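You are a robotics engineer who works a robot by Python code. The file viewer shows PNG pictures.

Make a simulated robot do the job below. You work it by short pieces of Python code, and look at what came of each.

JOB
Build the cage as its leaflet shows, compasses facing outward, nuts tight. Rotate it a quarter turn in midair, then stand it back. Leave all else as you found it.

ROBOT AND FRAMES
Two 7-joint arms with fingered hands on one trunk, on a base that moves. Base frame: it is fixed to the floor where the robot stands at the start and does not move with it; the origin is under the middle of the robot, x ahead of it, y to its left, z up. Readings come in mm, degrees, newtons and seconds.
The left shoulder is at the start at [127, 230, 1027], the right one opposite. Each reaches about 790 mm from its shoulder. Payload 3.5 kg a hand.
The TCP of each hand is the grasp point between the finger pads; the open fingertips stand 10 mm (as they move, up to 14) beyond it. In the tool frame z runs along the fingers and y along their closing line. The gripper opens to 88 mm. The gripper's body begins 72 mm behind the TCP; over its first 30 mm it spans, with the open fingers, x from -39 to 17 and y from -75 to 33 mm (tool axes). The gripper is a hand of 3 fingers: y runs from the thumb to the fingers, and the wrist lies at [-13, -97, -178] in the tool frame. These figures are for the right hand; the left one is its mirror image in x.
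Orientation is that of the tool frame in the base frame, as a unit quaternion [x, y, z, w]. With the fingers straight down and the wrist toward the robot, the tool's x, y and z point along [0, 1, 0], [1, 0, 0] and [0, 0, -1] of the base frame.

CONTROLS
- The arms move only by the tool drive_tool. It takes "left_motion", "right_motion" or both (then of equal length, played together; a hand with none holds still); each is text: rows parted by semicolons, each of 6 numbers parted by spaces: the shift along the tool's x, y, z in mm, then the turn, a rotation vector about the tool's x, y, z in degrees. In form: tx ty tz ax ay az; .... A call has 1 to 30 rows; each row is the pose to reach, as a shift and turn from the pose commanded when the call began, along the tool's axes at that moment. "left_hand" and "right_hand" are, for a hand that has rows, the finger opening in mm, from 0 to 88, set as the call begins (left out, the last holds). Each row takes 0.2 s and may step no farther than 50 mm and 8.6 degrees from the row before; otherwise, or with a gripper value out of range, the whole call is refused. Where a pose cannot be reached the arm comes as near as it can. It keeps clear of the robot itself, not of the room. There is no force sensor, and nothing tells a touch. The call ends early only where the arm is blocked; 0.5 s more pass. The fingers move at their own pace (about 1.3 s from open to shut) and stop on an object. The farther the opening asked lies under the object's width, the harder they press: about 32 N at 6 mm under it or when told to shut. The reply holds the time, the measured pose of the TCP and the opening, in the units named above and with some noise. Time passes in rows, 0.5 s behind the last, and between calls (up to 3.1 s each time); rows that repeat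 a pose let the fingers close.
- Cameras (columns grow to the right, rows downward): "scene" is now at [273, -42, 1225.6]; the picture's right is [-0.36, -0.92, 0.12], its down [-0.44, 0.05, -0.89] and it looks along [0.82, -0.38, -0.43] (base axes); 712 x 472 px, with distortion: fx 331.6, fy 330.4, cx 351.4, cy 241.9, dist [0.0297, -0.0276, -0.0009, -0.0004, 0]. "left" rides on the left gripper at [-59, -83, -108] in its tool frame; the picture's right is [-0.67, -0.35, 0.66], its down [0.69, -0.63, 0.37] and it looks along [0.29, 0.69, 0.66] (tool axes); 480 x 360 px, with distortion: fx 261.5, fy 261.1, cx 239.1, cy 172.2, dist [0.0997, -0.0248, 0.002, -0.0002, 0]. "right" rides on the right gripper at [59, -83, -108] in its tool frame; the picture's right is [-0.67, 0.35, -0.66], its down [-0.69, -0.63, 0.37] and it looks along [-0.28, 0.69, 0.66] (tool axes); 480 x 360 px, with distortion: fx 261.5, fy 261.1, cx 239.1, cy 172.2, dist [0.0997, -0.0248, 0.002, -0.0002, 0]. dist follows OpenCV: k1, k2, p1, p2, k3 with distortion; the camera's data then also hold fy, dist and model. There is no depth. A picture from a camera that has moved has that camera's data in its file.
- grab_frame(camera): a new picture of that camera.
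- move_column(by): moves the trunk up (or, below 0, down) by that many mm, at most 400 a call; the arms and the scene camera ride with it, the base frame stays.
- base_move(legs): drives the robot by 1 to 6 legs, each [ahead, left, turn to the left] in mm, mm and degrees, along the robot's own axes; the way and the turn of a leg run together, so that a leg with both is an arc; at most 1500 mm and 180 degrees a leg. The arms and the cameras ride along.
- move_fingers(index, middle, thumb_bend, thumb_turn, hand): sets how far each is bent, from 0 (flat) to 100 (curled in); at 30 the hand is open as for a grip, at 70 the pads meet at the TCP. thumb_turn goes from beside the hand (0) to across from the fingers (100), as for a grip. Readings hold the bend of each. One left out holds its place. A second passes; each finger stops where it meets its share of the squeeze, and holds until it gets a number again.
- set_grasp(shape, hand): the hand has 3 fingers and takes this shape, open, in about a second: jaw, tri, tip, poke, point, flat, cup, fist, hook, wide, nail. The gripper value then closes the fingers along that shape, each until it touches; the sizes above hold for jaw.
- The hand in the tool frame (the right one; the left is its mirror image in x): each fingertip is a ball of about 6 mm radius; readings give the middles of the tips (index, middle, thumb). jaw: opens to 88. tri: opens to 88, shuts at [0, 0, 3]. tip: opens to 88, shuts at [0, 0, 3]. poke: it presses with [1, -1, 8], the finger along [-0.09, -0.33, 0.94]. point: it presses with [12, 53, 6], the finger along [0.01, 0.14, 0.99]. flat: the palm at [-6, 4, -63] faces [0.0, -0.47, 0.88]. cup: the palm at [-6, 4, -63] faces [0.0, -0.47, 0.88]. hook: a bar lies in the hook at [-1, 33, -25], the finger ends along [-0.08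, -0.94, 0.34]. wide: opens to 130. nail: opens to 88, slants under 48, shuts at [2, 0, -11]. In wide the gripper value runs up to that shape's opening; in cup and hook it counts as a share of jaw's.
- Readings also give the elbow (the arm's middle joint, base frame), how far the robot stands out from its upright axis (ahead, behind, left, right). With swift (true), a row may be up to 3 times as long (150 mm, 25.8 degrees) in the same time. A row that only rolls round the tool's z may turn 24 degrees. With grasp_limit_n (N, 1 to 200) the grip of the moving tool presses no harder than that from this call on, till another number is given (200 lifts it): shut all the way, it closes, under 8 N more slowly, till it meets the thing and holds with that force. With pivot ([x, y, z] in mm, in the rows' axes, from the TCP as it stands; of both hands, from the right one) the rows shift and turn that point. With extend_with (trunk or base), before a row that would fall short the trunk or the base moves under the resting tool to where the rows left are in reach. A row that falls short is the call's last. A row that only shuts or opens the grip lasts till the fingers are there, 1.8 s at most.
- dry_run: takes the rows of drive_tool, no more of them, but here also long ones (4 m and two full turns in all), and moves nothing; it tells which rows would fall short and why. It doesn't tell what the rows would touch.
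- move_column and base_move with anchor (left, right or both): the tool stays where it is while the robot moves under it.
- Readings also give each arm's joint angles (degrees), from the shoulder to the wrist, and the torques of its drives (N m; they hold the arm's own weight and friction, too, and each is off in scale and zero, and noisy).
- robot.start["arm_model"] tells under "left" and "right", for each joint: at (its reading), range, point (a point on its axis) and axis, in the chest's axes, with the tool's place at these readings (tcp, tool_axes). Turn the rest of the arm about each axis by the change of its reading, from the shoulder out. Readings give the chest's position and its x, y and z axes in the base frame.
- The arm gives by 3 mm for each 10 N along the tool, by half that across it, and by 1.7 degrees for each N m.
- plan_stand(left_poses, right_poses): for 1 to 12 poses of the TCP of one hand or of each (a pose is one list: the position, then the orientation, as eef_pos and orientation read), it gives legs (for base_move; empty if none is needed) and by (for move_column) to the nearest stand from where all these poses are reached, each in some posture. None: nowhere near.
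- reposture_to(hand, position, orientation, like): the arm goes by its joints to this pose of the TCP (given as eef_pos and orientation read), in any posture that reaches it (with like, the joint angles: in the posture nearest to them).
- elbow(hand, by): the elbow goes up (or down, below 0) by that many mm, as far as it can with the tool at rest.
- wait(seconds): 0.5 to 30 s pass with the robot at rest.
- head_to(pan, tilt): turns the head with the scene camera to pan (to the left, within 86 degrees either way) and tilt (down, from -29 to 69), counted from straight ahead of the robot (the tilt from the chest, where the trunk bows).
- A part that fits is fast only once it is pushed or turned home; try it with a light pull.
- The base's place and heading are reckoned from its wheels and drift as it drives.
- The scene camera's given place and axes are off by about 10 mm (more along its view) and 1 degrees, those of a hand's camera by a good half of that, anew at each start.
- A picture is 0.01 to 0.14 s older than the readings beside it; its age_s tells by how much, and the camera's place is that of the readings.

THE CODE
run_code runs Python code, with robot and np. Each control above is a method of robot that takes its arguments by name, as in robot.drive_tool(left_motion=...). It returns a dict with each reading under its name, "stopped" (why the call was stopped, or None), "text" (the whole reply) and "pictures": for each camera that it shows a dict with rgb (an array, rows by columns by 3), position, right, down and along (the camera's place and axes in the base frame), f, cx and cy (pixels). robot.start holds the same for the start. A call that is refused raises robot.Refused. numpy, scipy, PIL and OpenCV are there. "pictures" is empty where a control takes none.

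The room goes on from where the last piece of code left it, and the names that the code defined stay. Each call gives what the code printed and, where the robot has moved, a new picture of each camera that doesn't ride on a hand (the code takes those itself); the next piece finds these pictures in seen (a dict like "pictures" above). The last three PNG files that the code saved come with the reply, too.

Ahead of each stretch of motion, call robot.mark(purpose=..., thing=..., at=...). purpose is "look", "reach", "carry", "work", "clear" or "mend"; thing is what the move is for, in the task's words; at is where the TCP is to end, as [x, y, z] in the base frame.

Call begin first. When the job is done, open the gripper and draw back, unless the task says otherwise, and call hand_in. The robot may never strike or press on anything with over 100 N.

Request:
begin()

```text
The code runs in /workdir/runs/start0.
time_s: 0.0
left_eef_pos: [464.9, 52.3, 1130.8]
left_orientation: [0.707, 0.707, 0.0, 0.0]
left_gripper_width: 88.0
left_shape: jaw
left_bend: [30.0, 30.0, 30.0, 97.0]
left_fingertips: [[-4.8, 48.2, 1.9], [8.8, 49.7, 2.6], [0.6, -49.4, 0.0]]
left_joint angles: [147.5, 58.8, -72.7, 104.9, 140.9, -121.7, 121.2]
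left_joint torques: [10.39, 2.53, 3.05, -3.0, -0.24, -0.15, 0.05]
left_elbow: [325.3, 337.7, 1228.3]
right_eef_pos: [391.8, -249.3, 1108.3]
right_orientation: [0.707, 0.708, 0.0, -0.001]
right_gripper_width: 87.5
right_shape: jaw
right_bend: [30.0, 30.0, 30.0, 97.0]
right_fingertips: [[4.5, 48.6, 1.3], [-8.9, 48.6, 2.9], [-0.2, -50.2, 0.4]]
right_joint angles: [119.1, 96.5, -37.6, 127.2, 157.2, -133.4, 113.6]
right_joint torques: [8.14, -0.15, 4.03, -2.19, -0.38, -0.06, 0.07]
right_elbow: [227.4, -494.3, 1135.0]
trunk travel left (down, up): [-100.0, 355.0]
robot x, y, heading: [2.0, -1.3, 0.0]
stands out: [528.0, 241.0, 397.0, 562.0]
chest position: [72.0, -0.3, 1008.7]
chest axes: [[0.9449, 0.0003, -0.3272], [0.0, 1.0, 0.0008], [0.3272, -0.0008, 0.9449]]
head pan, tilt: [-22.4, 7.9]
at 0 s; pictures: scene
```

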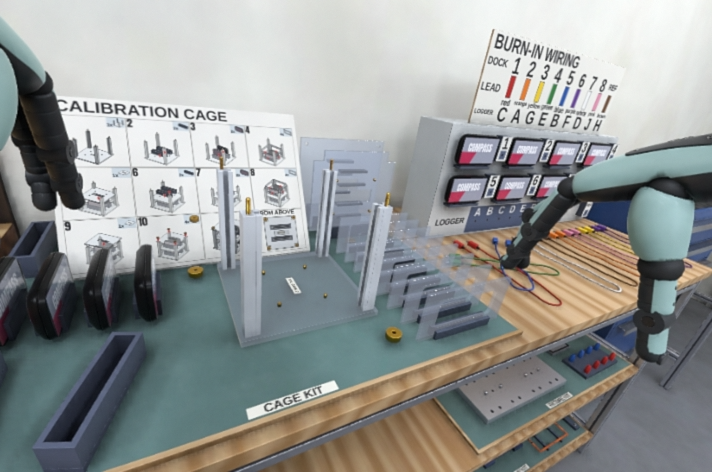

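```python
import numpy as np, json
from PIL import Image
print(robot.start.keys())
print(json.dumps(robot.start['arm_model'], default=str)[:3000])
for c in ['scene','left','right']:
    r = robot.grab_frame(camera=c)
    p = r['pictures'][c]
    print(c, {k:(v if k!='rgb' else v.shape) for k,v in p.items()})
    im = Image.fromarray(p['rgb'])
    im.resize((im.width*2, im.height*2), Image.LANCZOS).save(f'{c}0.png')
print(r['text'])
```

```text
dict_keys(['stopped', 'text', 'time_s', 'left_eef_pos', 'left_orientation', 'left_gripper_width', 'left_shape', 'left_bend', 'left_fingertips', 'left_joint angles', 'left_joint torques', 'left_elbow', 'right_eef_pos', 'right_orientation', 'right_gripper_width', 'right_shape', 'right_bend', 'right_fingertips', 'right_joint angles', 'right_joint torques', 'right_elbow', 'trunk travel left (down, up)', 'robot x, y, heading', 'stands out', 'chest position', 'chest axes', 'head pan, tilt', 'pictures', 'arm_model'])
{"left": {"at": [147.49, 58.81, -72.67, 104.89, 140.87, -121.67, 121.18], "range": [[-66.0, 170.0], [-23.0, 147.0], [-147.0, 147.0], [2.0, 144.0], [-164.0, 164.0], [-164.0, 164.0], [-172.0, 172.0]], "point": [[35.9, 173.8, 0.1], [46.4, 230.4, 35.2], [82.5, 270.9, 107.4], [169.1, 339.9, 289.1], [179.2, 256.9, 336.1], [175.8, 67.9, 381.5], [221.5, 67.9, 350.9]], "axis": [[0.0009, -0.9556, -0.2948], [-0.8453, -0.1582, 0.5103], [-0.3988, -0.4488, -0.7997], [0.9128, -0.1109, -0.393], [0.0177, 0.9723, -0.2332], [-0.8272, 0.4482, -0.3388], [-0.8317, 0.0007, 0.5553]], "slides": [false, false, false, false, false, false, false], "tcp": [325.9, 55.1, 245.6], "tool_axes": [[0.0002, 1.0, -0.0009], [0.944, 0.0001, 0.33], [0.33, -0.0009, -0.944]]}, "right": {"at": [119.11, 96.54, -37.64, 127.17, 157.23, -133.43, 113.59], "range": [[-66.0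, 170.0], [-23.0, 147.0], [-147.0, 147.0], [2.0, 144.0], [-164.0, 164.0], [-164.0, 164.0], [-172.0, 172.0]], "point": [[35.8, -172.2, 0.4], [53.0, -230.8, 28.8], [67.5, -313.2, 62.9], [105.1, -494.0, 168.7], [112.2, -428.5, 238.4], [114.5, -259.5, 334.5], [160.2, -259.5, 304.0]], "axis": [[-0.0014, -0.9551, 0.2962], [0.4896, -0.259, -0.8326], [0.1597, -0.9121, 0.3776], [-0.9778, -0.0935, 0.1877], [0.0117, 0.8692, 0.4943], [0.8567, 0.3467, 0.3819], [0.8317, -0.0007, -0.5553]], "slides": [false, false, false, false, false, false, false], "tcp": [264.6, -247.0, 198.6], "tool_axes": [[0.0003, 1.0, -0.0008], [0.944, 0.0, 0.33], [0.33, -0.0009, -0.944]]}}
scene {'position': array([ 273. ,  -42. , 1225.6]), 'right': array([-0.3606, -0.9244,  0.1241]), 'down': array([-0.4437,  0.053 , -0.8946]), 'along': array([ 0.8204, -0.3777, -0.4293]), 'f': 331.6, 'cx': 351.4, 'cy': 241.9, 'fy': 330.4, 'dist': array([ 0.0297, -0.0276, -0.0009, -0.0004,  0.    ]), 'model': 'radial', 'age_s': 0.038, 'rgb': (472, 712, 3)}
left {'position': array([ 381.4,   -5.5, 1239. ]), 'right': array([-0.3499, -0.6699, -0.6549]), 'down': array([-0.6301,  0.6856, -0.3646]), 'along': array([ 0.6932,  0.2851, -0.662 ]), 'f': 261.5, 'cx': 239.1, 'cy': 172.2, 'fy': 261.1, 'dist': array([ 0.0997, -0.0248,  0.002 , -0.0002,  0.    ]), 'model': 'radial', 'age_s': 0.016, 'rgb': (360, 480, 3)}
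right {'position': array([ 307.2, -190.4, 1214.6]), 'right': array([ 0.3487, -0.6704,  0.655 ]), 'down': array([-0.631 , -0.6847, -0.3649]), 'along': array([ 0.693 , -0.2861, -0.6617]), 'f': 261.5, 'cx': 239.1, 'cy': 172.2, 'fy': 261.1, 'dist': array([ 0.0997, -0.0248,  0.002 , -0.0002,  0.    ]), 'model': 'radial', 'age_s': 0.029, 'rgb': (360, 480, 3)}
taken
at 0 s; pictures: scene0.png, left0.png, right0.png
```

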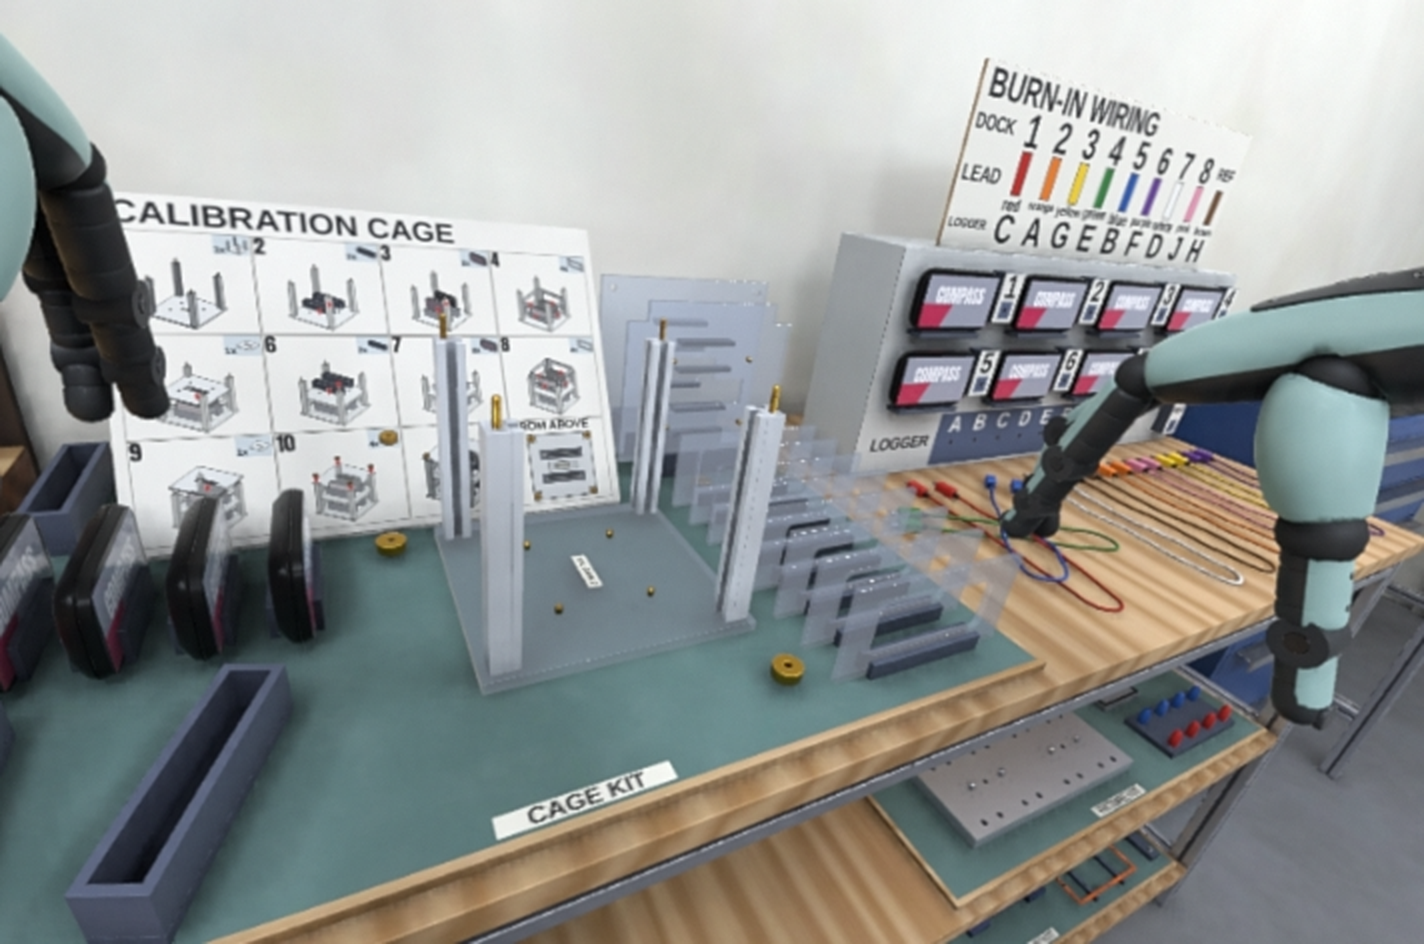

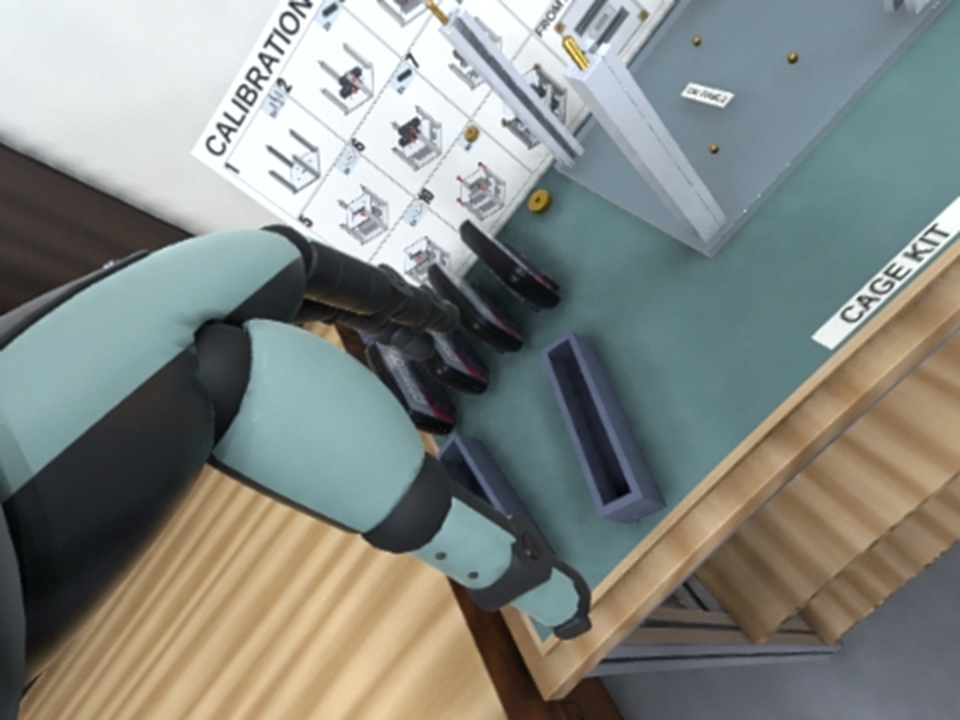

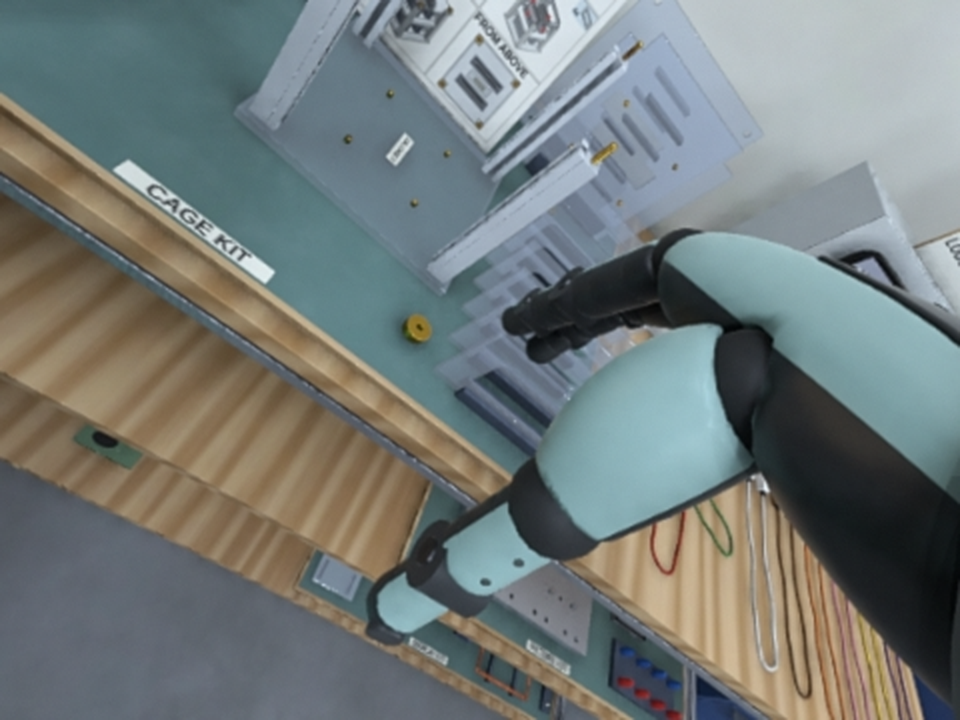

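```python
import cv2
def grab(c, n=6):
    ims=[]; p=None
    for i in range(n):
        p = robot.grab_frame(camera=c)['pictures'][c]
        ims.append(p['rgb'].astype(np.float32))
    p=dict(p); p['rgb']=np.mean(ims,0)
    return p
def crop(p, box, s, name, sharpen=0):
    a=np.clip(p['rgb'],0,255).astype(np.float32)
    x0,y0,x1,y1=box
    c=a[y0:y1,x0:x1]
    c=cv2.resize(c,None,fx=s,fy=s,interpolation=cv2.INTER_CUBIC)
    if sharpen:
        b=cv2.GaussianBlur(c,(0,0),s*0.8); c=c+sharpen*(c-b)
    Image.fromarray(np.clip(c,0,255).astype(np.uint8)).save(name)
S0=grab('scene',10); L0=grab('left',10); R0=grab('right',10)
crop(S0,(50,90,320,290),5,'a.png',0.8)
crop(S0,(280,120,540,360),5,'b.png',0.8)
crop(L0,(90,0,340,170),5,'c.png',0.8)
```

```text
at 0 s; pictures: a.png, b.png, c.png
```

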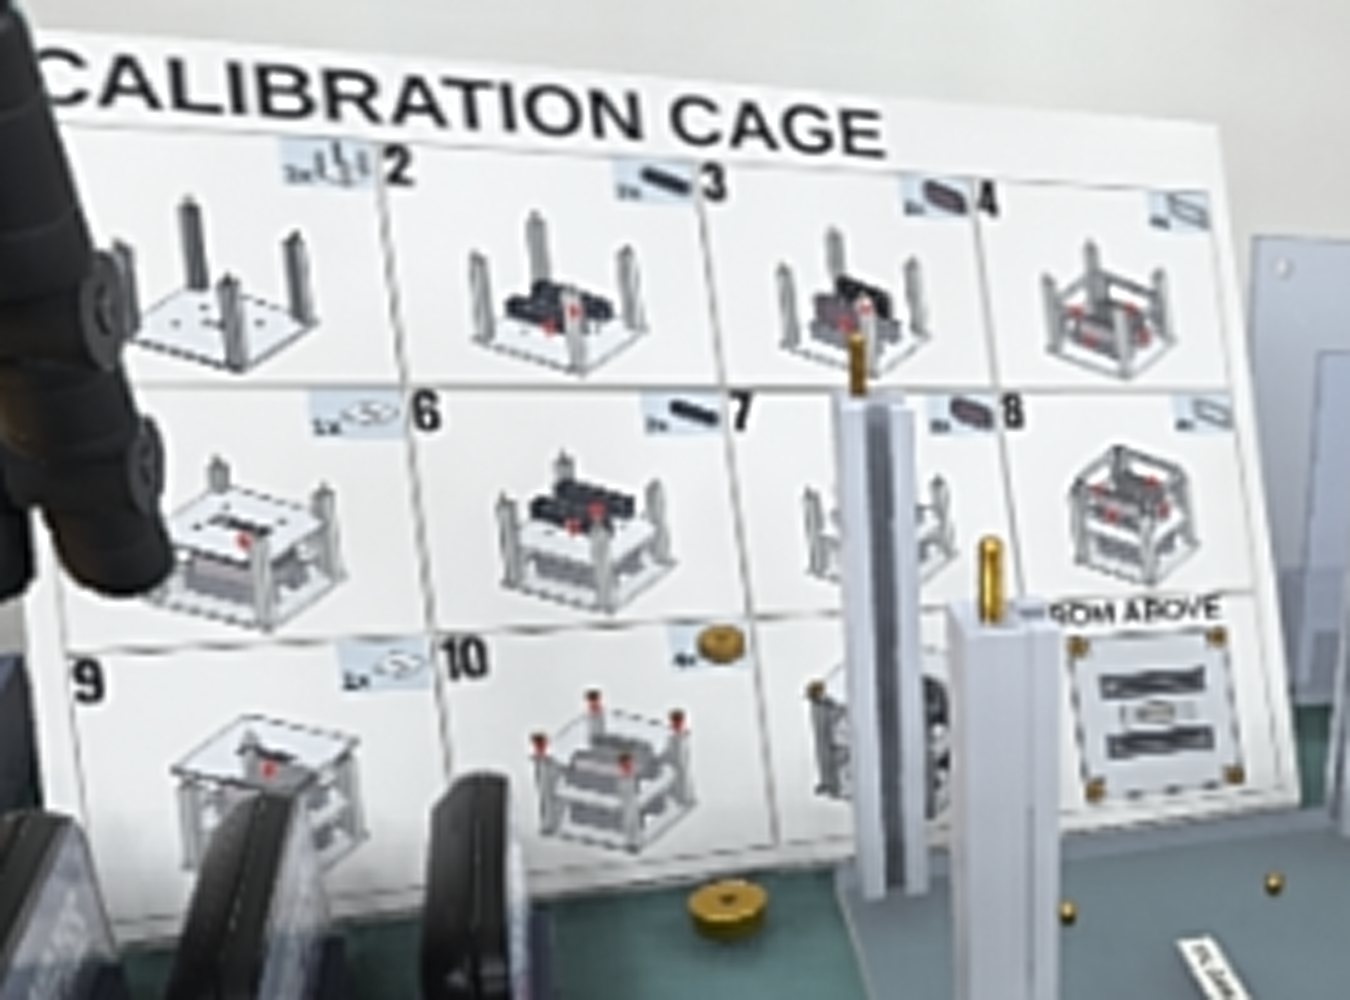

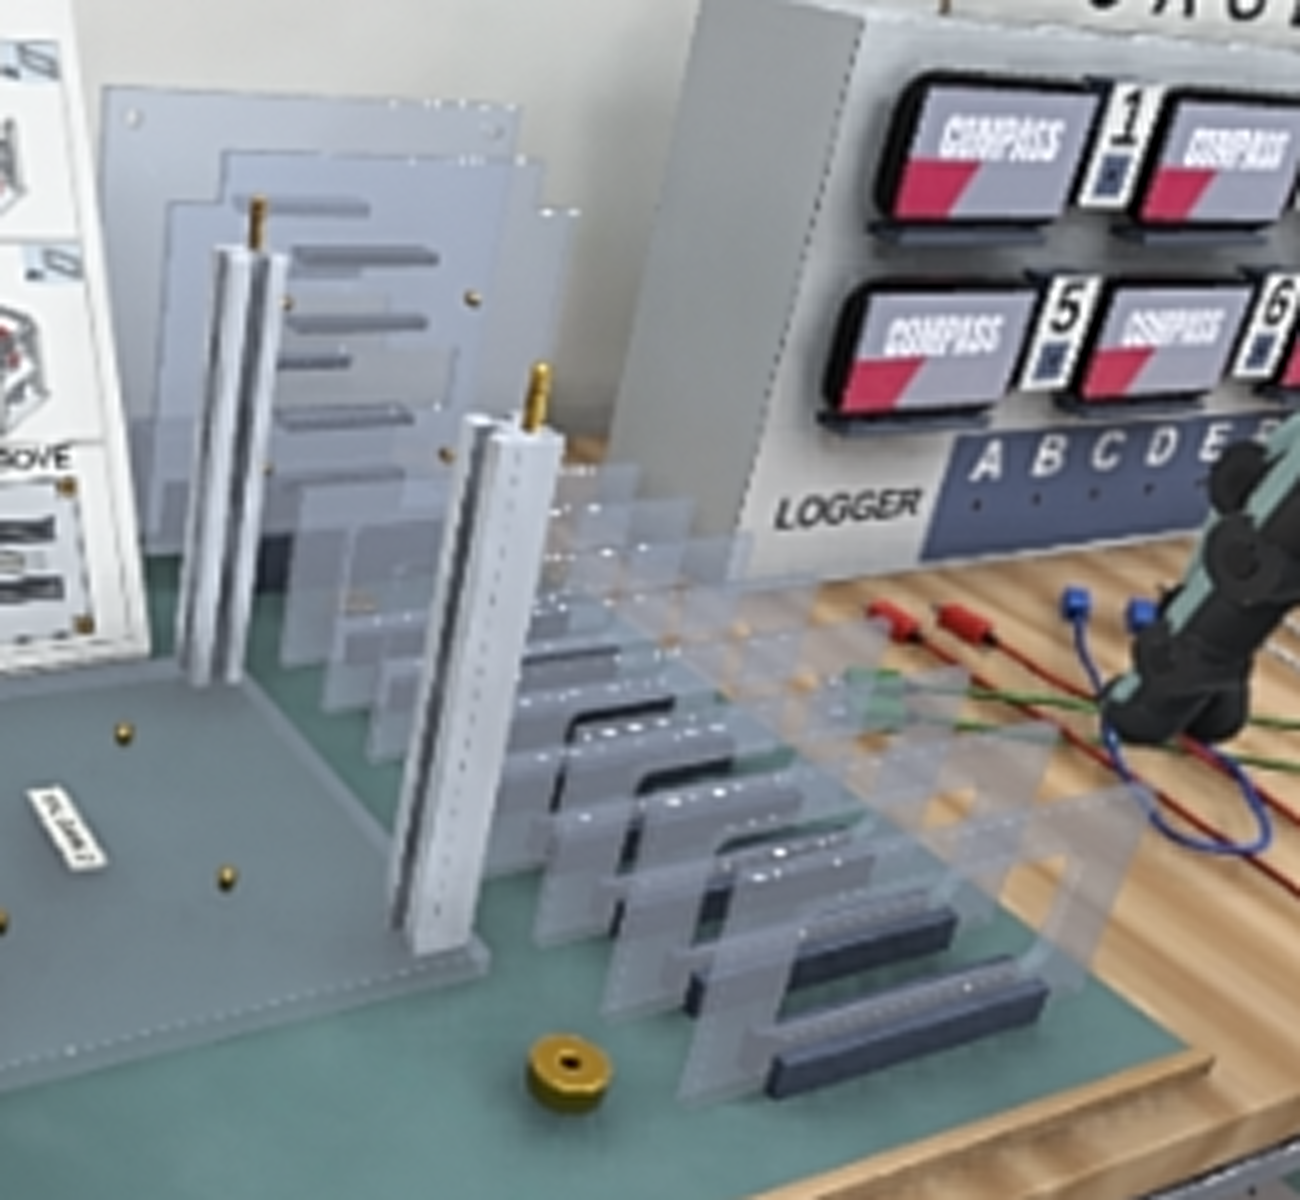

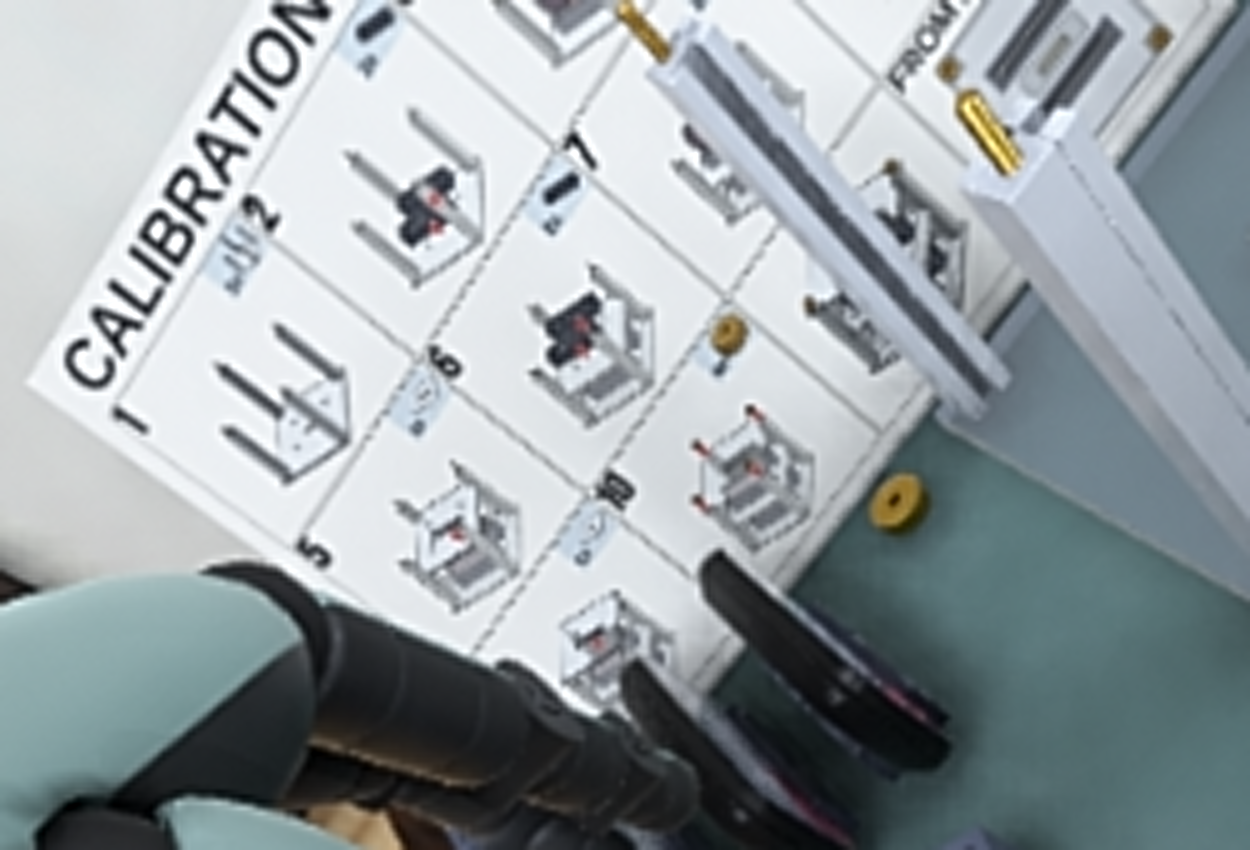

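```python
import time, os, pickle
print(os.getcwd())
from scipy.spatial.transform import Rotation as Rot
from scipy.optimize import least_squares
np.set_printoptions(precision=2, suppress=True, linewidth=160)
def camR(p):
    R=np.stack([p['right'],p['down'],p['along']],1).astype(float)
    u,s,vt=np.linalg.svd(R); return u@vt
def K(p): return np.array([[p['f'],0,p['cx']],[0,p['fy'],p['cy']],[0,0,1.]])
def ray(p,uv):
    n=cv2.undistortPointsIter(np.array([[uv]],float),K(p),np.array(p['dist'],float),None,None,(3,50,1e-9))[0,0]
    d=camR(p)@np.array([n[0],n[1],1.]); return np.array(p['position'],float), d/np.linalg.norm(d)
def proj(p,X):
    X=np.atleast_2d(np.array(X,float)); Xc=(X-p['position'])@camR(p)
    x=Xc[:,0]/Xc[:,2]; y=Xc[:,1]/Xc[:,2]; k1,k2,p1,p2,k3=p['dist']; r2=x*x+y*y
    g=1+k1*r2+k2*r2*r2+k3*r2**3
    xd=x*g+2*p1*x*y+p2*(r2+2*x*x); yd=y*g+p1*(r2+2*y*y)+2*p2*x*y
    return np.stack([p['f']*xd+p['cx'],p['fy']*yd+p['cy']],1)
def onz(p,uv,z):
    o,d=ray(p,uv); return o+d*(z-o[2])/d[2]
def tri(obs):
    A=np.zeros((3,3)); b=np.zeros(3)
    for p,uv in obs:
        o,d=ray(p,uv); M=np.eye(3)-np.outer(d,d); A+=M; b+=M@o
    X=np.linalg.solve(A,b)
    return X,[np.round(proj(p,X)[0]-uv,1) for p,uv in obs]
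h=lambda a,b:((a+.5)/2-.5,(b+.5)/2-.5)
for nm,obs in {
 'nut1':[(S0,h(391,541)),(L0,h(539,200))],
 'nut2':[(S0,h(788,665)),(R0,h(418,327))],
 'pinFL':[(S0,h(559,608)),(L0,h(714,148)),(R0,h(348,139))],
 'pinFR':[(S0,h(651,591)),(L0,h(793,57)),(R0,h(414,203))],
 'pinBR':[(S0,h(609,533)),(L0,h(697,41)),(R0,h(447,154))],
 'studFL':[(S0,h(496,396)),(L0,h(566,39))],
 'studFR':[(S0,h(777,387)),(R0,h(614,146))],
 'studBR':[(S0,h(663,320)),(R0,h(641,43))],
 'studBL':[(S0,h(443,315)),(L0,h(429,2))],
 'cornerFL':[(S0,h(484,693)),(L0,h(711,256)),(R0,h(235,113))],
}.items():
    print(nm,*tri(obs))
```

```text
/workdir/runs/start0
nut1 [843.16  -0.4  885.68] [array([-3.5,  1.2]), array([ 1.4, -2.7])]
nut2 [ 577.29 -264.99  921.64] [array([-0.4, -1.2]), array([-0.7,  0.9])]
pinFL [ 711.49 -123.58  890.72] [array([-5.2,  0.5]), array([ 3.6, -3.7]), array([0.4, 0.9])]
pinFR [ 719.81 -202.31  890.86] [array([-5.5,  0.3]), array([ 5.1, -4.2]), array([0.9, 1. ])]
pinBR [ 819.94 -191.17  890.6 ] [array([-4.5,  0.7]), array([ 3.4, -3.9]), array([0.6, 0.6])]
studFL [ 665.07  -73.36 1083.54] [array([-6.1,  3.3]), array([ 2.6, -9.1])]
studFR [ 642.97 -256.11 1098.86] [array([0. , 1.8]), array([ 1.6, -1.5])]
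studBR [ 828.47 -237.44 1098.37] [array([-0. ,  1.1]), array([ 1. , -0.9])]
studBL [ 870.    -51.58 1082.53] [array([-4.7,  2.3]), array([ 1.1, -6.4])]
cornerFL [644.92 -61.16 877.82] [array([-5.6, -0.1]), array([ 3.3, -3.1]), array([-0.1,  1.4])]
at 0 s; pictures: none, as the robot has not moved
```

```python
VIEWS={}   # name -> picture with readings
def reading():
    r=robot.grab_frame(camera='scene'); return {k:v for k,v in r.items() if k not in('pictures','text')}
def snap(c,name,n=6):
    ims=[];ps=[];rs=[]
    for i in range(n):
        r=robot.grab_frame(camera=c); p=r['pictures'][c]; ims.append(p['rgb'].astype(np.float32)); ps.append(p); rs.append(r)
    p=dict(ps[-1]); p['rgb']=np.mean(ims,0)
    for k in('position','right','down','along'): p[k]=np.mean([q[k] for q in ps],0)
    p['cam']=c; p['name']=name
    VIEWS[name]=p
    return p
r=robot.grab_frame(camera='left'); print(r.keys())
for nm,p,c in(('S0',S0,'scene'),('L0',L0,'left'),('R0',R0,'right')):
    p['cam']=c;p['name']=nm;VIEWS[nm]=p
robot.mark(purpose='look',thing='cage kit',at=[465,52,1131])
r=robot.head_to(pan=8,tilt=20)
print(r['text'])
S1=snap('scene','S1',10)
crop(S1,(0,0,712,472),2,'a.png',0.5)
```

```text
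dict_keys(['stopped', 'text', 'taken', 'pictures'])
time_s: 1.4
left_eef_pos: [465.1, 52.5, 1130.9]
left_orientation: [0.707, 0.707, 0.0, -0.001]
left_gripper_width: 88.0
left_shape: jaw
left_bend: [30.0, 30.0, 30.0, 97.0]
left_fingertips: [[-4.8, 48.2, 1.9], [8.8, 49.7, 2.6], [0.6, -49.4, 0.0]]
left_joint angles: [147.5, 58.8, -72.7, 104.8, 140.9, -121.7, 121.1]
left_joint torques: [10.45, 2.43, 3.05, -3.05, -0.24, -0.14, 0.04]
left_elbow: [325.3, 337.7, 1228.3]
right_eef_pos: [392.1, -249.1, 1108.6]
right_orientation: [0.707, 0.708, 0.001, -0.002]
right_gripper_width: 87.5
right_shape: jaw
right_bend: [30.0, 30.0, 30.0, 97.0]
right_fingertips: [[4.5, 48.6, 1.3], [-8.9, 48.6, 2.9], [-0.2, -50.2, 0.4]]
right_joint angles: [119.2, 96.5, -37.7, 127.1, 157.3, -133.5, 113.6]
right_joint torques: [8.08, -0.34, 4.12, -2.04, -0.33, -0.08, 0.09]
right_elbow: [226.2, -496.1, 1135.4]
trunk travel left (down, up): [-100.0, 355.0]
robot x, y, heading: [2.0, -1.3, 0.0]
stands out: [529.0, 241.0, 397.0, 562.0]
chest position: [72.1, -0.3, 1008.7]
chest axes: [[0.9449, 0.0003, -0.3273], [0.0, 1.0, 0.0008], [0.3273, -0.0008, 0.9449]]
head pan, tilt: [8.1, 20.1]
at 1 s; pictures: scene, a.png
```

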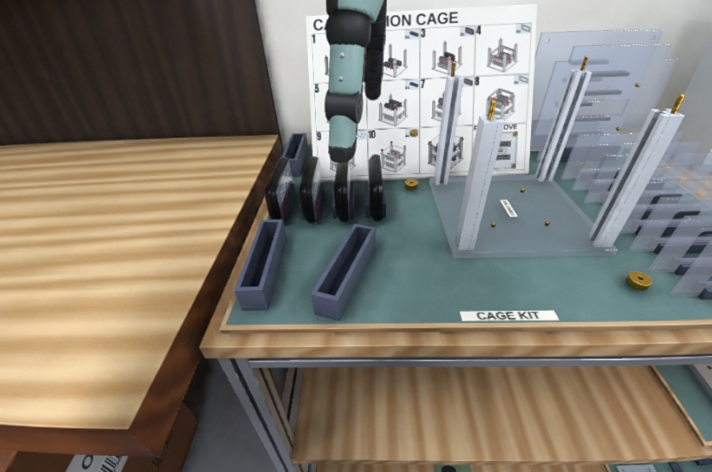

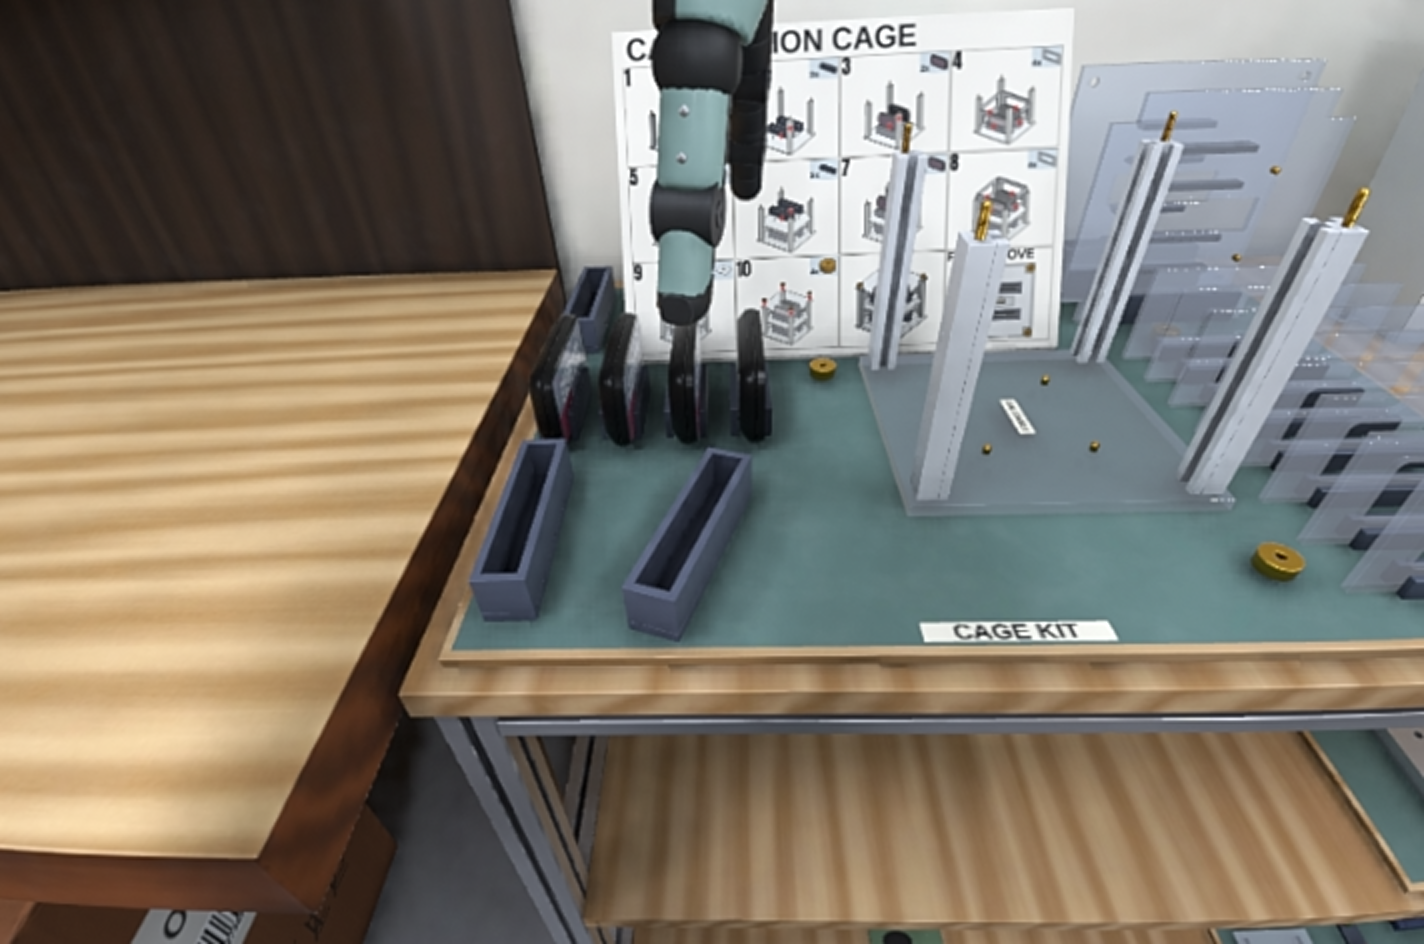

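```python
crop(S1,(220,110,440,330),6,'a.png',0.8)
crop(S1,(400,0,712,310),4,'b.png',0.8)
crop(R0,(200,0,400,240),5,'c.png',0.8)
print({k:v for k,v in S1.items() if k!='rgb'})
print(r['taken'] if 'taken' in r else None)
print(robot.grab_frame(camera='left')['taken'])
```

```text
{'position': array([ 272. ,   14.1, 1201.7]), 'right': array([ 0.13, -0.99, -0.05]), 'down': array([-0.63, -0.05, -0.78]), 'along': array([ 0.77,  0.13, -0.63]), 'f': 331.6, 'cx': 351.4, 'cy': 241.9, 'fy': 330.4, 'dist': array([ 0.03, -0.03, -0.  , -0.  ,  0.  ]), 'model': 'radial', 'age_s': 0.022, 'cam': 'scene', 'name': 'S1'}
None
at 1 s; pictures: a.png, b.png, c.png
```

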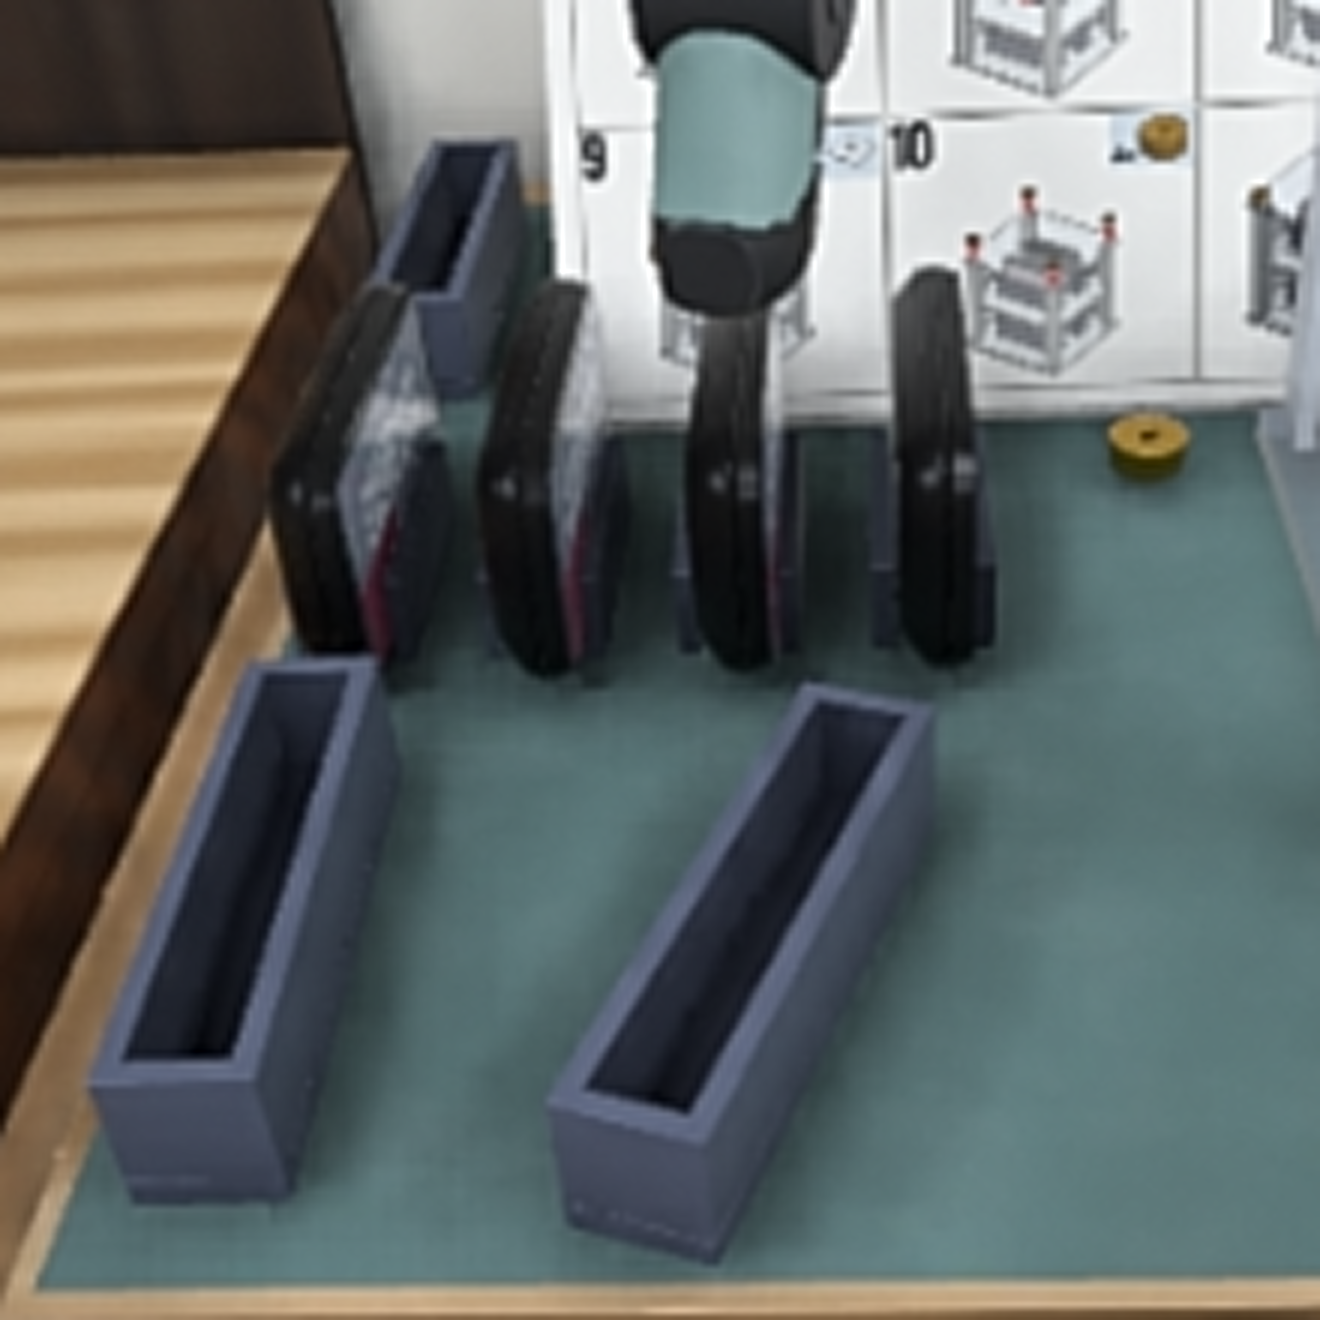

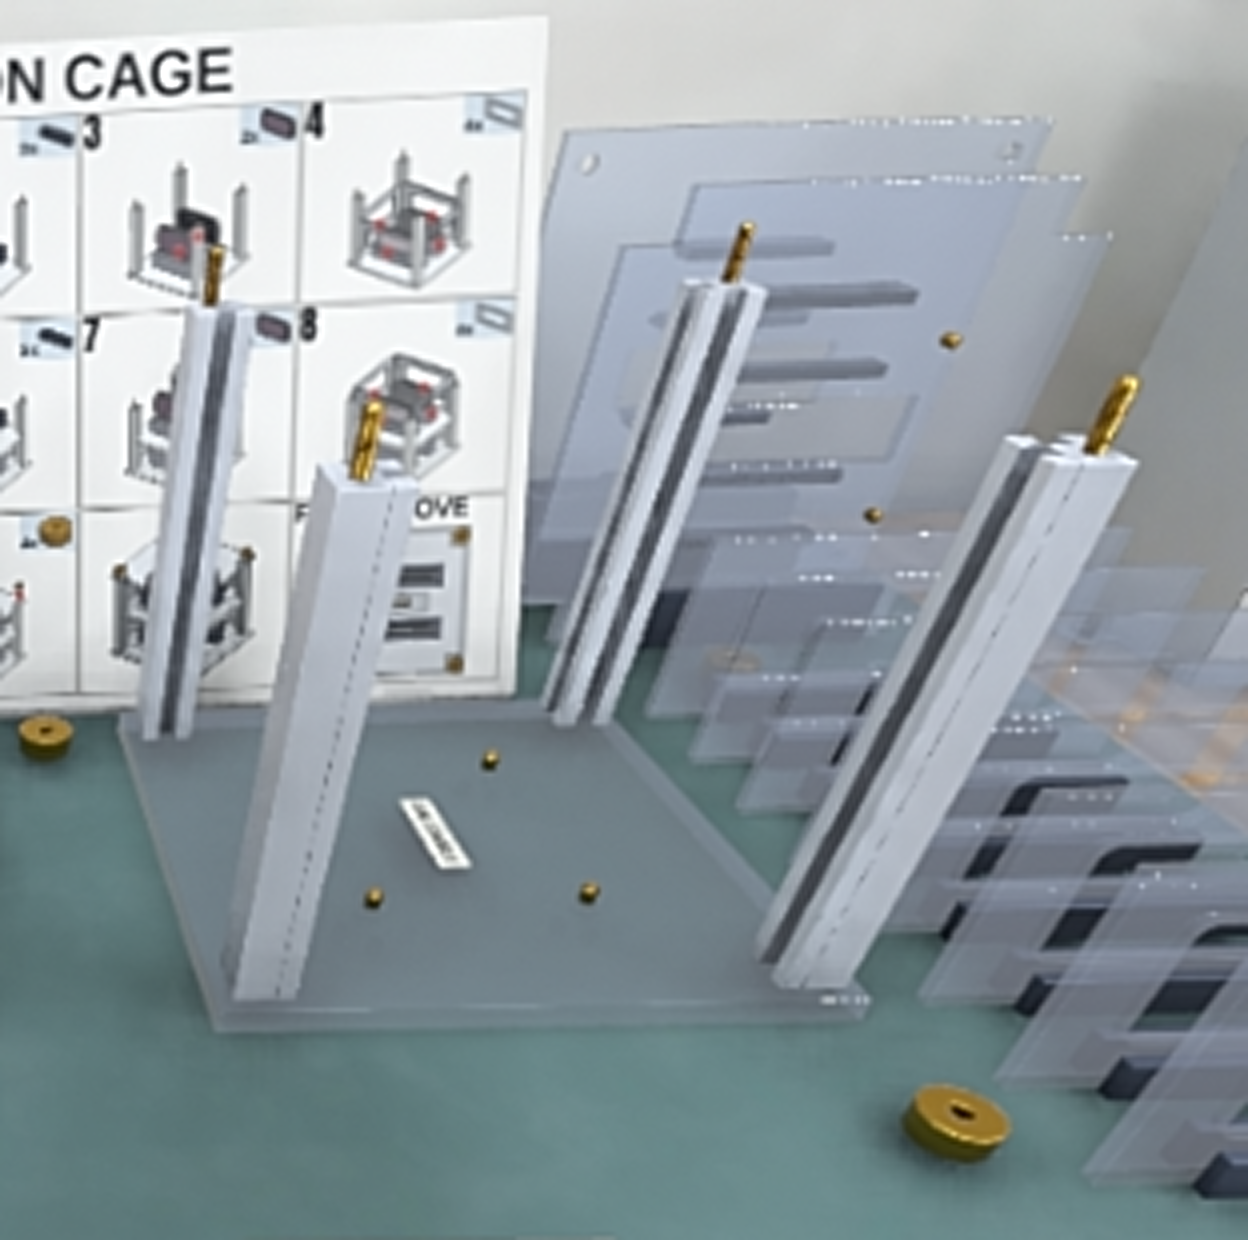

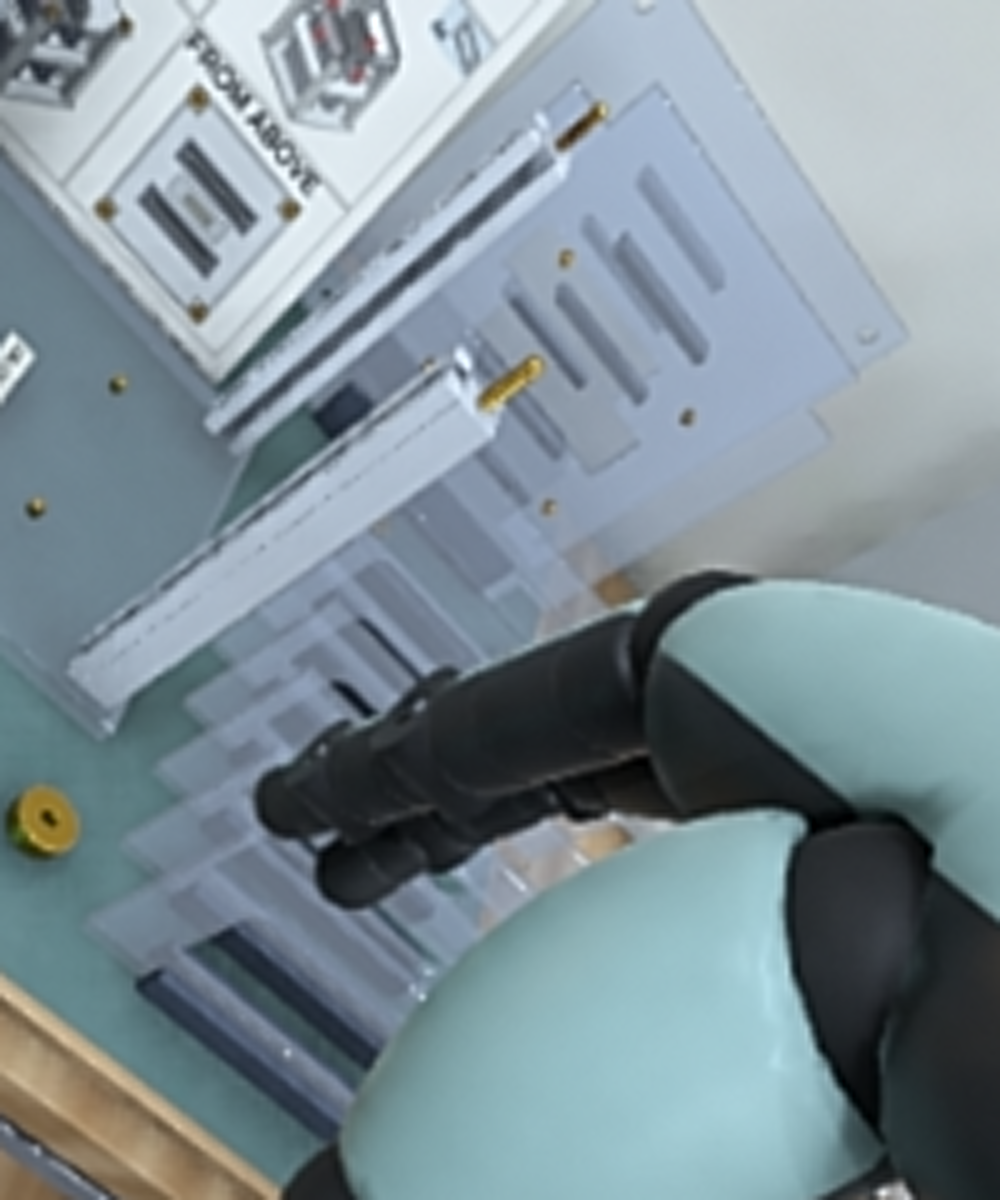

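```python
zt=885
for nm,uv in {'table FL corner':h(402,694),'mat FL':h(455,647),'mat F right':h(1420,640),'cradleA front':h(505,619),'cradleB front':h(655,633),'cradleC front':(220+450/6,110+395/6),
   'comp1':(220+345/6,110+670/6),'comp4':(220+945/6,110+660/6),'leaf BL':(220+610/6,110+425/6),'leaf BR':(400+515/4,695/4),'base FL':(400+215/4,1030/4),'base FR':(400+865/4,1015/4),'base BL':(400+120/4,730/4),
   'nut3':(400+735/4,665/4),'win1 L':(400+1085/4,1180/4),'win8 L':(400+648/4,715/4),'deck L':(400+548/4,640/4),'lid L':(400+525/4,605/4),'mat back':(220+535/6,110+205/6)}.items():
    print(nm,onz(S1,uv,zt))
print('mat FR',onz(S0,h(1030,657),zt))
AM=robot.start['arm_model']
def fk(hand,q):
    m=AM[hand]; R=np.eye(3); t=np.zeros(3); pts=[]
    for i in range(7):
        a=np.array(m['axis'][i]); a=a/np.linalg.norm(a); p=np.array(m['point'][i])
        pts.append(R@p+t)
        Ri=Rot.from_rotvec(a*np.radians(q[i]-m['at'][i])).as_matrix()
        t=R@(p-Ri@p)+t; R=R@Ri
    return R@np.array(m['tcp'])+t, R@np.array(m['tool_axes']).T, np.array(pts)
for hd in('left','right'):
    P,R,pts=fk(hd,AM[hd]['at']); print(P,R,np.linalg.norm(np.diff(pts,axis=0),axis=1))
qd=[0.7071,0.7071,0,0]
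print(robot.plan_stand(left_poses=[[600,180,910]+qd,[980,200,910]+qd,[750,-130,910]+qd,[750,-190,1150]+qd],right_poses=[[600,-380,960]+qd,[980,-330,1080]+qd,[750,-150,1200]+qd,[850,-150,960]+qd]))
```

```text
table FL corner [460.93 223.7  885.  ]
mat FL [494.55 207.52 885.  ]
mat F right [ 550.88 -336.6   885.  ]
cradleA front [517.8  185.34 885.  ]
cradleB front [515.9   90.76 885.  ]
cradleC front [863.41 224.73 885.  ]
comp1 [702.48 211.35 885.  ]
comp4 [718.57  45.44 885.  ]
leaf BL [845.38 165.3  885.  ]
leaf BR [ 890.69 -232.08  885.  ]
base FL [634.57 -67.46 885.  ]
base FR [ 659.73 -285.03  885.  ]
base BL [848.53 -45.03 885.  ]
nut3 [ 926.09 -342.33  885.  ]
win1 L [ 586.48 -314.6   885.  ]
win8 L [ 872.89 -285.43  885.  ]
deck L [ 951.74 -263.66  885.  ]
lid L [ 994.56 -263.88  885.  ]
mat back [1024.34  232.84  885.  ]
mat FR [ 572.28 -504.74  885.  ]
[325.9  55.1 245.6] [[ 0.    0.94  0.33]
 [ 1.    0.   -0.  ]
 [-0.    0.33 -0.94]] [ 67.42  90.31 212.78  95.92 194.41  55.  ]
[ 264.6 -247.   198.6] [[ 0.    0.94  0.33]
 [ 1.    0.   -0.  ]
 [-0.    0.33 -0.94]] [ 67.35  90.35 212.83  95.91 194.43  54.94]
{'stopped': None, 'text': 'legs: None\nby: None', 'legs': None, 'by': None, 'pictures': {}}
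at 1 s; pictures: scene
```

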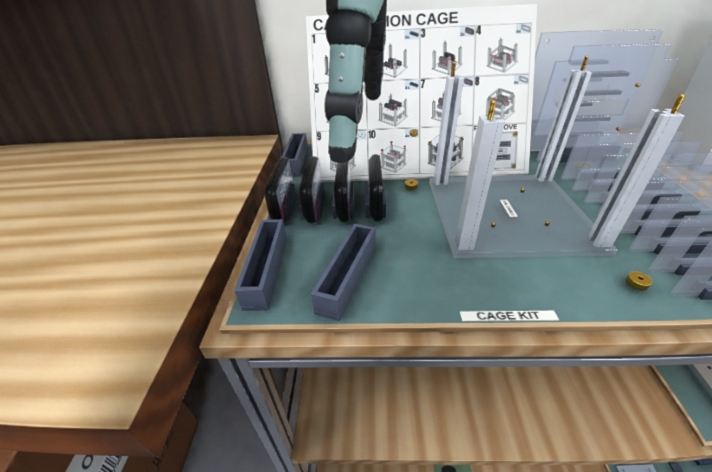

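```python
def Rz(a): return Rot.from_euler('z',a,degrees=True).as_matrix()
def Rax(v,a): v=np.array(v,float); return Rot.from_rotvec(v/np.linalg.norm(v)*np.radians(a)).as_matrix()
RD=np.array([[0,1,0],[1,0,0],[0,0,-1.]])
def pose(P,R): return [float(x) for x in P]+[float(x) for x in Rot.from_matrix(R).as_quat()]
for nm,l,r in [
 ('cradle near',[pose([580,180,910],Rz(-84)@RD),pose([750,-130,910],Rz(-84)@RD),pose([750,-130,1150],Rz(-84)@RD)],None),
 ('far cradle',[pose([930,230,910],Rz(-84)@RD)],None),
 ('far cradle+cage',[pose([930,230,910],Rz(-84)@RD),pose([750,-130,910],Rz(-84)@RD)],None),
 ('lid',None,[pose([1000,-360,1080],Rz(6)@RD),pose([1000,-360,1200],Rz(6)@RD)]),
 ('win',None,[pose([600,-380,960],Rz(6)@RD),pose([880,-360,960],Rz(6)@RD),pose([840,-150,1200],Rz(6)@RD),pose([660,-170,960],Rz(6)@RD)]),
 ]:
    kw={}
    if l: kw['left_poses']=l
    if r: kw['right_poses']=r
    print(nm,robot.plan_stand(**kw)['text'].replace('\n',' '))
import inspect
print([m for m in dir(robot) if not m.startswith('_')])
print(robot.dry_run(left_motion='0 300 0 0 0 0')['text'])
```

```text
cradle near legs: [[150.0, -75.0, 0.0], [0.0, 0.0, -30.0]] by: 100.0
far cradle legs: [[150.0, 150.0, 0.0], [0.0, 0.0, -30.0]] by: -100.0
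far cradle+cage legs: [[150.0, 150.0, 0.0], [0.0, 0.0, -30.0]] by: -100.0
lid legs: [[225.0, -375.0, 0.0], [0.0, 0.0, 60.0]] by: 200.0
win legs: [[225.0, 0.0, 0.0], [0.0, 0.0, 15.0]] by: 100.0
['Refused', 'start']
left hand would fall short: row 1 (row 1: the arm is stretched; short by 45.0 mm and 0.0 degrees; no clear posture reaches the last pose from here; it does with the base 100.0 mm ahead and 0.0 to the left; it does with the tool turned by [0.0, -30.0, 0.0] degrees about the base axes; with extend_with the robot looks for a place from which the rows are in reach)
left fingertips at the last pose, as now bent (base frame): [[812.0, 49.0, 1131.0], [813.0, 63.0, 1130.0], [713.0, 54.0, 1132.0]]
at 1 s; pictures: scene
```

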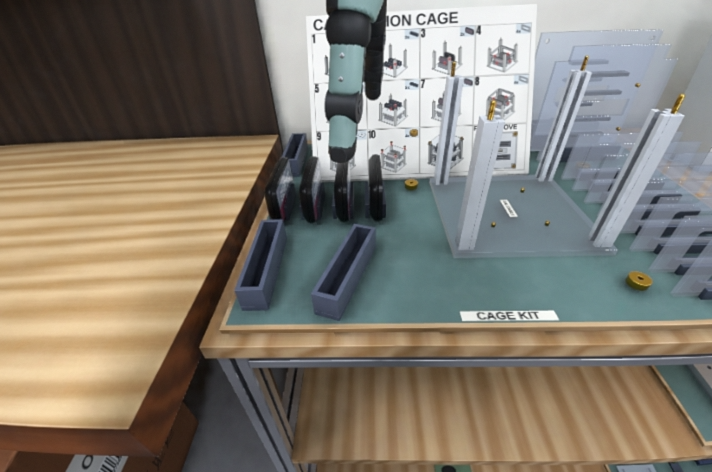

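```python
def show(r,keys=('left_eef_pos','left_orientation','left_gripper_width','right_eef_pos','right_orientation','right_gripper_width','chest position','chest axes','stands out','robot x, y, heading','trunk travel left (down, up)','stopped')):
    for k in keys: print(k,r.get(k))
robot.mark(purpose='look',thing='cage kit',at=[465,52,1281])
r=robot.move_column(by=150); show(r)
r=robot.head_to(pan=-12,tilt=48); ST=r
S2=snap('scene','S2',10);L2=snap('left','L2',10);R2=snap('right','R2',10)
print({k:v for k,v in S2.items() if k!='rgb'})
crop(S2,(0,0,712,472),2,'a.png',0.5);crop(L2,(0,0,480,360),2,'b.png',0.5);crop(R2,(0,0,480,360),2,'c.png',0.5)
```

```text
left_eef_pos [466.0, 53.1, 1279.2]
left_orientation [0.707, 0.707, -0.001, -0.004]
left_gripper_width 88.0
right_eef_pos [393.3, -249.4, 1255.5]
right_orientation [0.706, 0.708, 0.0, -0.003]
right_gripper_width 87.6
chest position [7.3, -0.9, 1173.6]
chest axes [[0.9934, 0.0001, -0.1151], [0.0, 1.0, 0.0009], [0.1151, -0.0009, 0.9934]]
stands out [530.0, 230.0, 390.0, 556.0]
robot x, y, heading [2.0, -1.3, 0.0]
trunk travel left (down, up) [-250.0, 205.0]
stopped None
{'position': array([ 135.7,  -19.6, 1359. ]), 'right': array([-0.21, -0.98,  0.02]), 'down': array([-0.8 ,  0.15, -0.58]), 'along': array([ 0.57, -0.14, -0.81]), 'f': 331.6, 'cx': 351.4, 'cy': 241.9, 'fy': 330.4, 'dist': array([ 0.03, -0.03, -0.  , -0.  ,  0.  ]), 'model': 'radial', 'age_s': 0.047, 'cam': 'scene', 'name': 'S2'}
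at 5 s; pictures: scene, a.png, b.png, c.png
```

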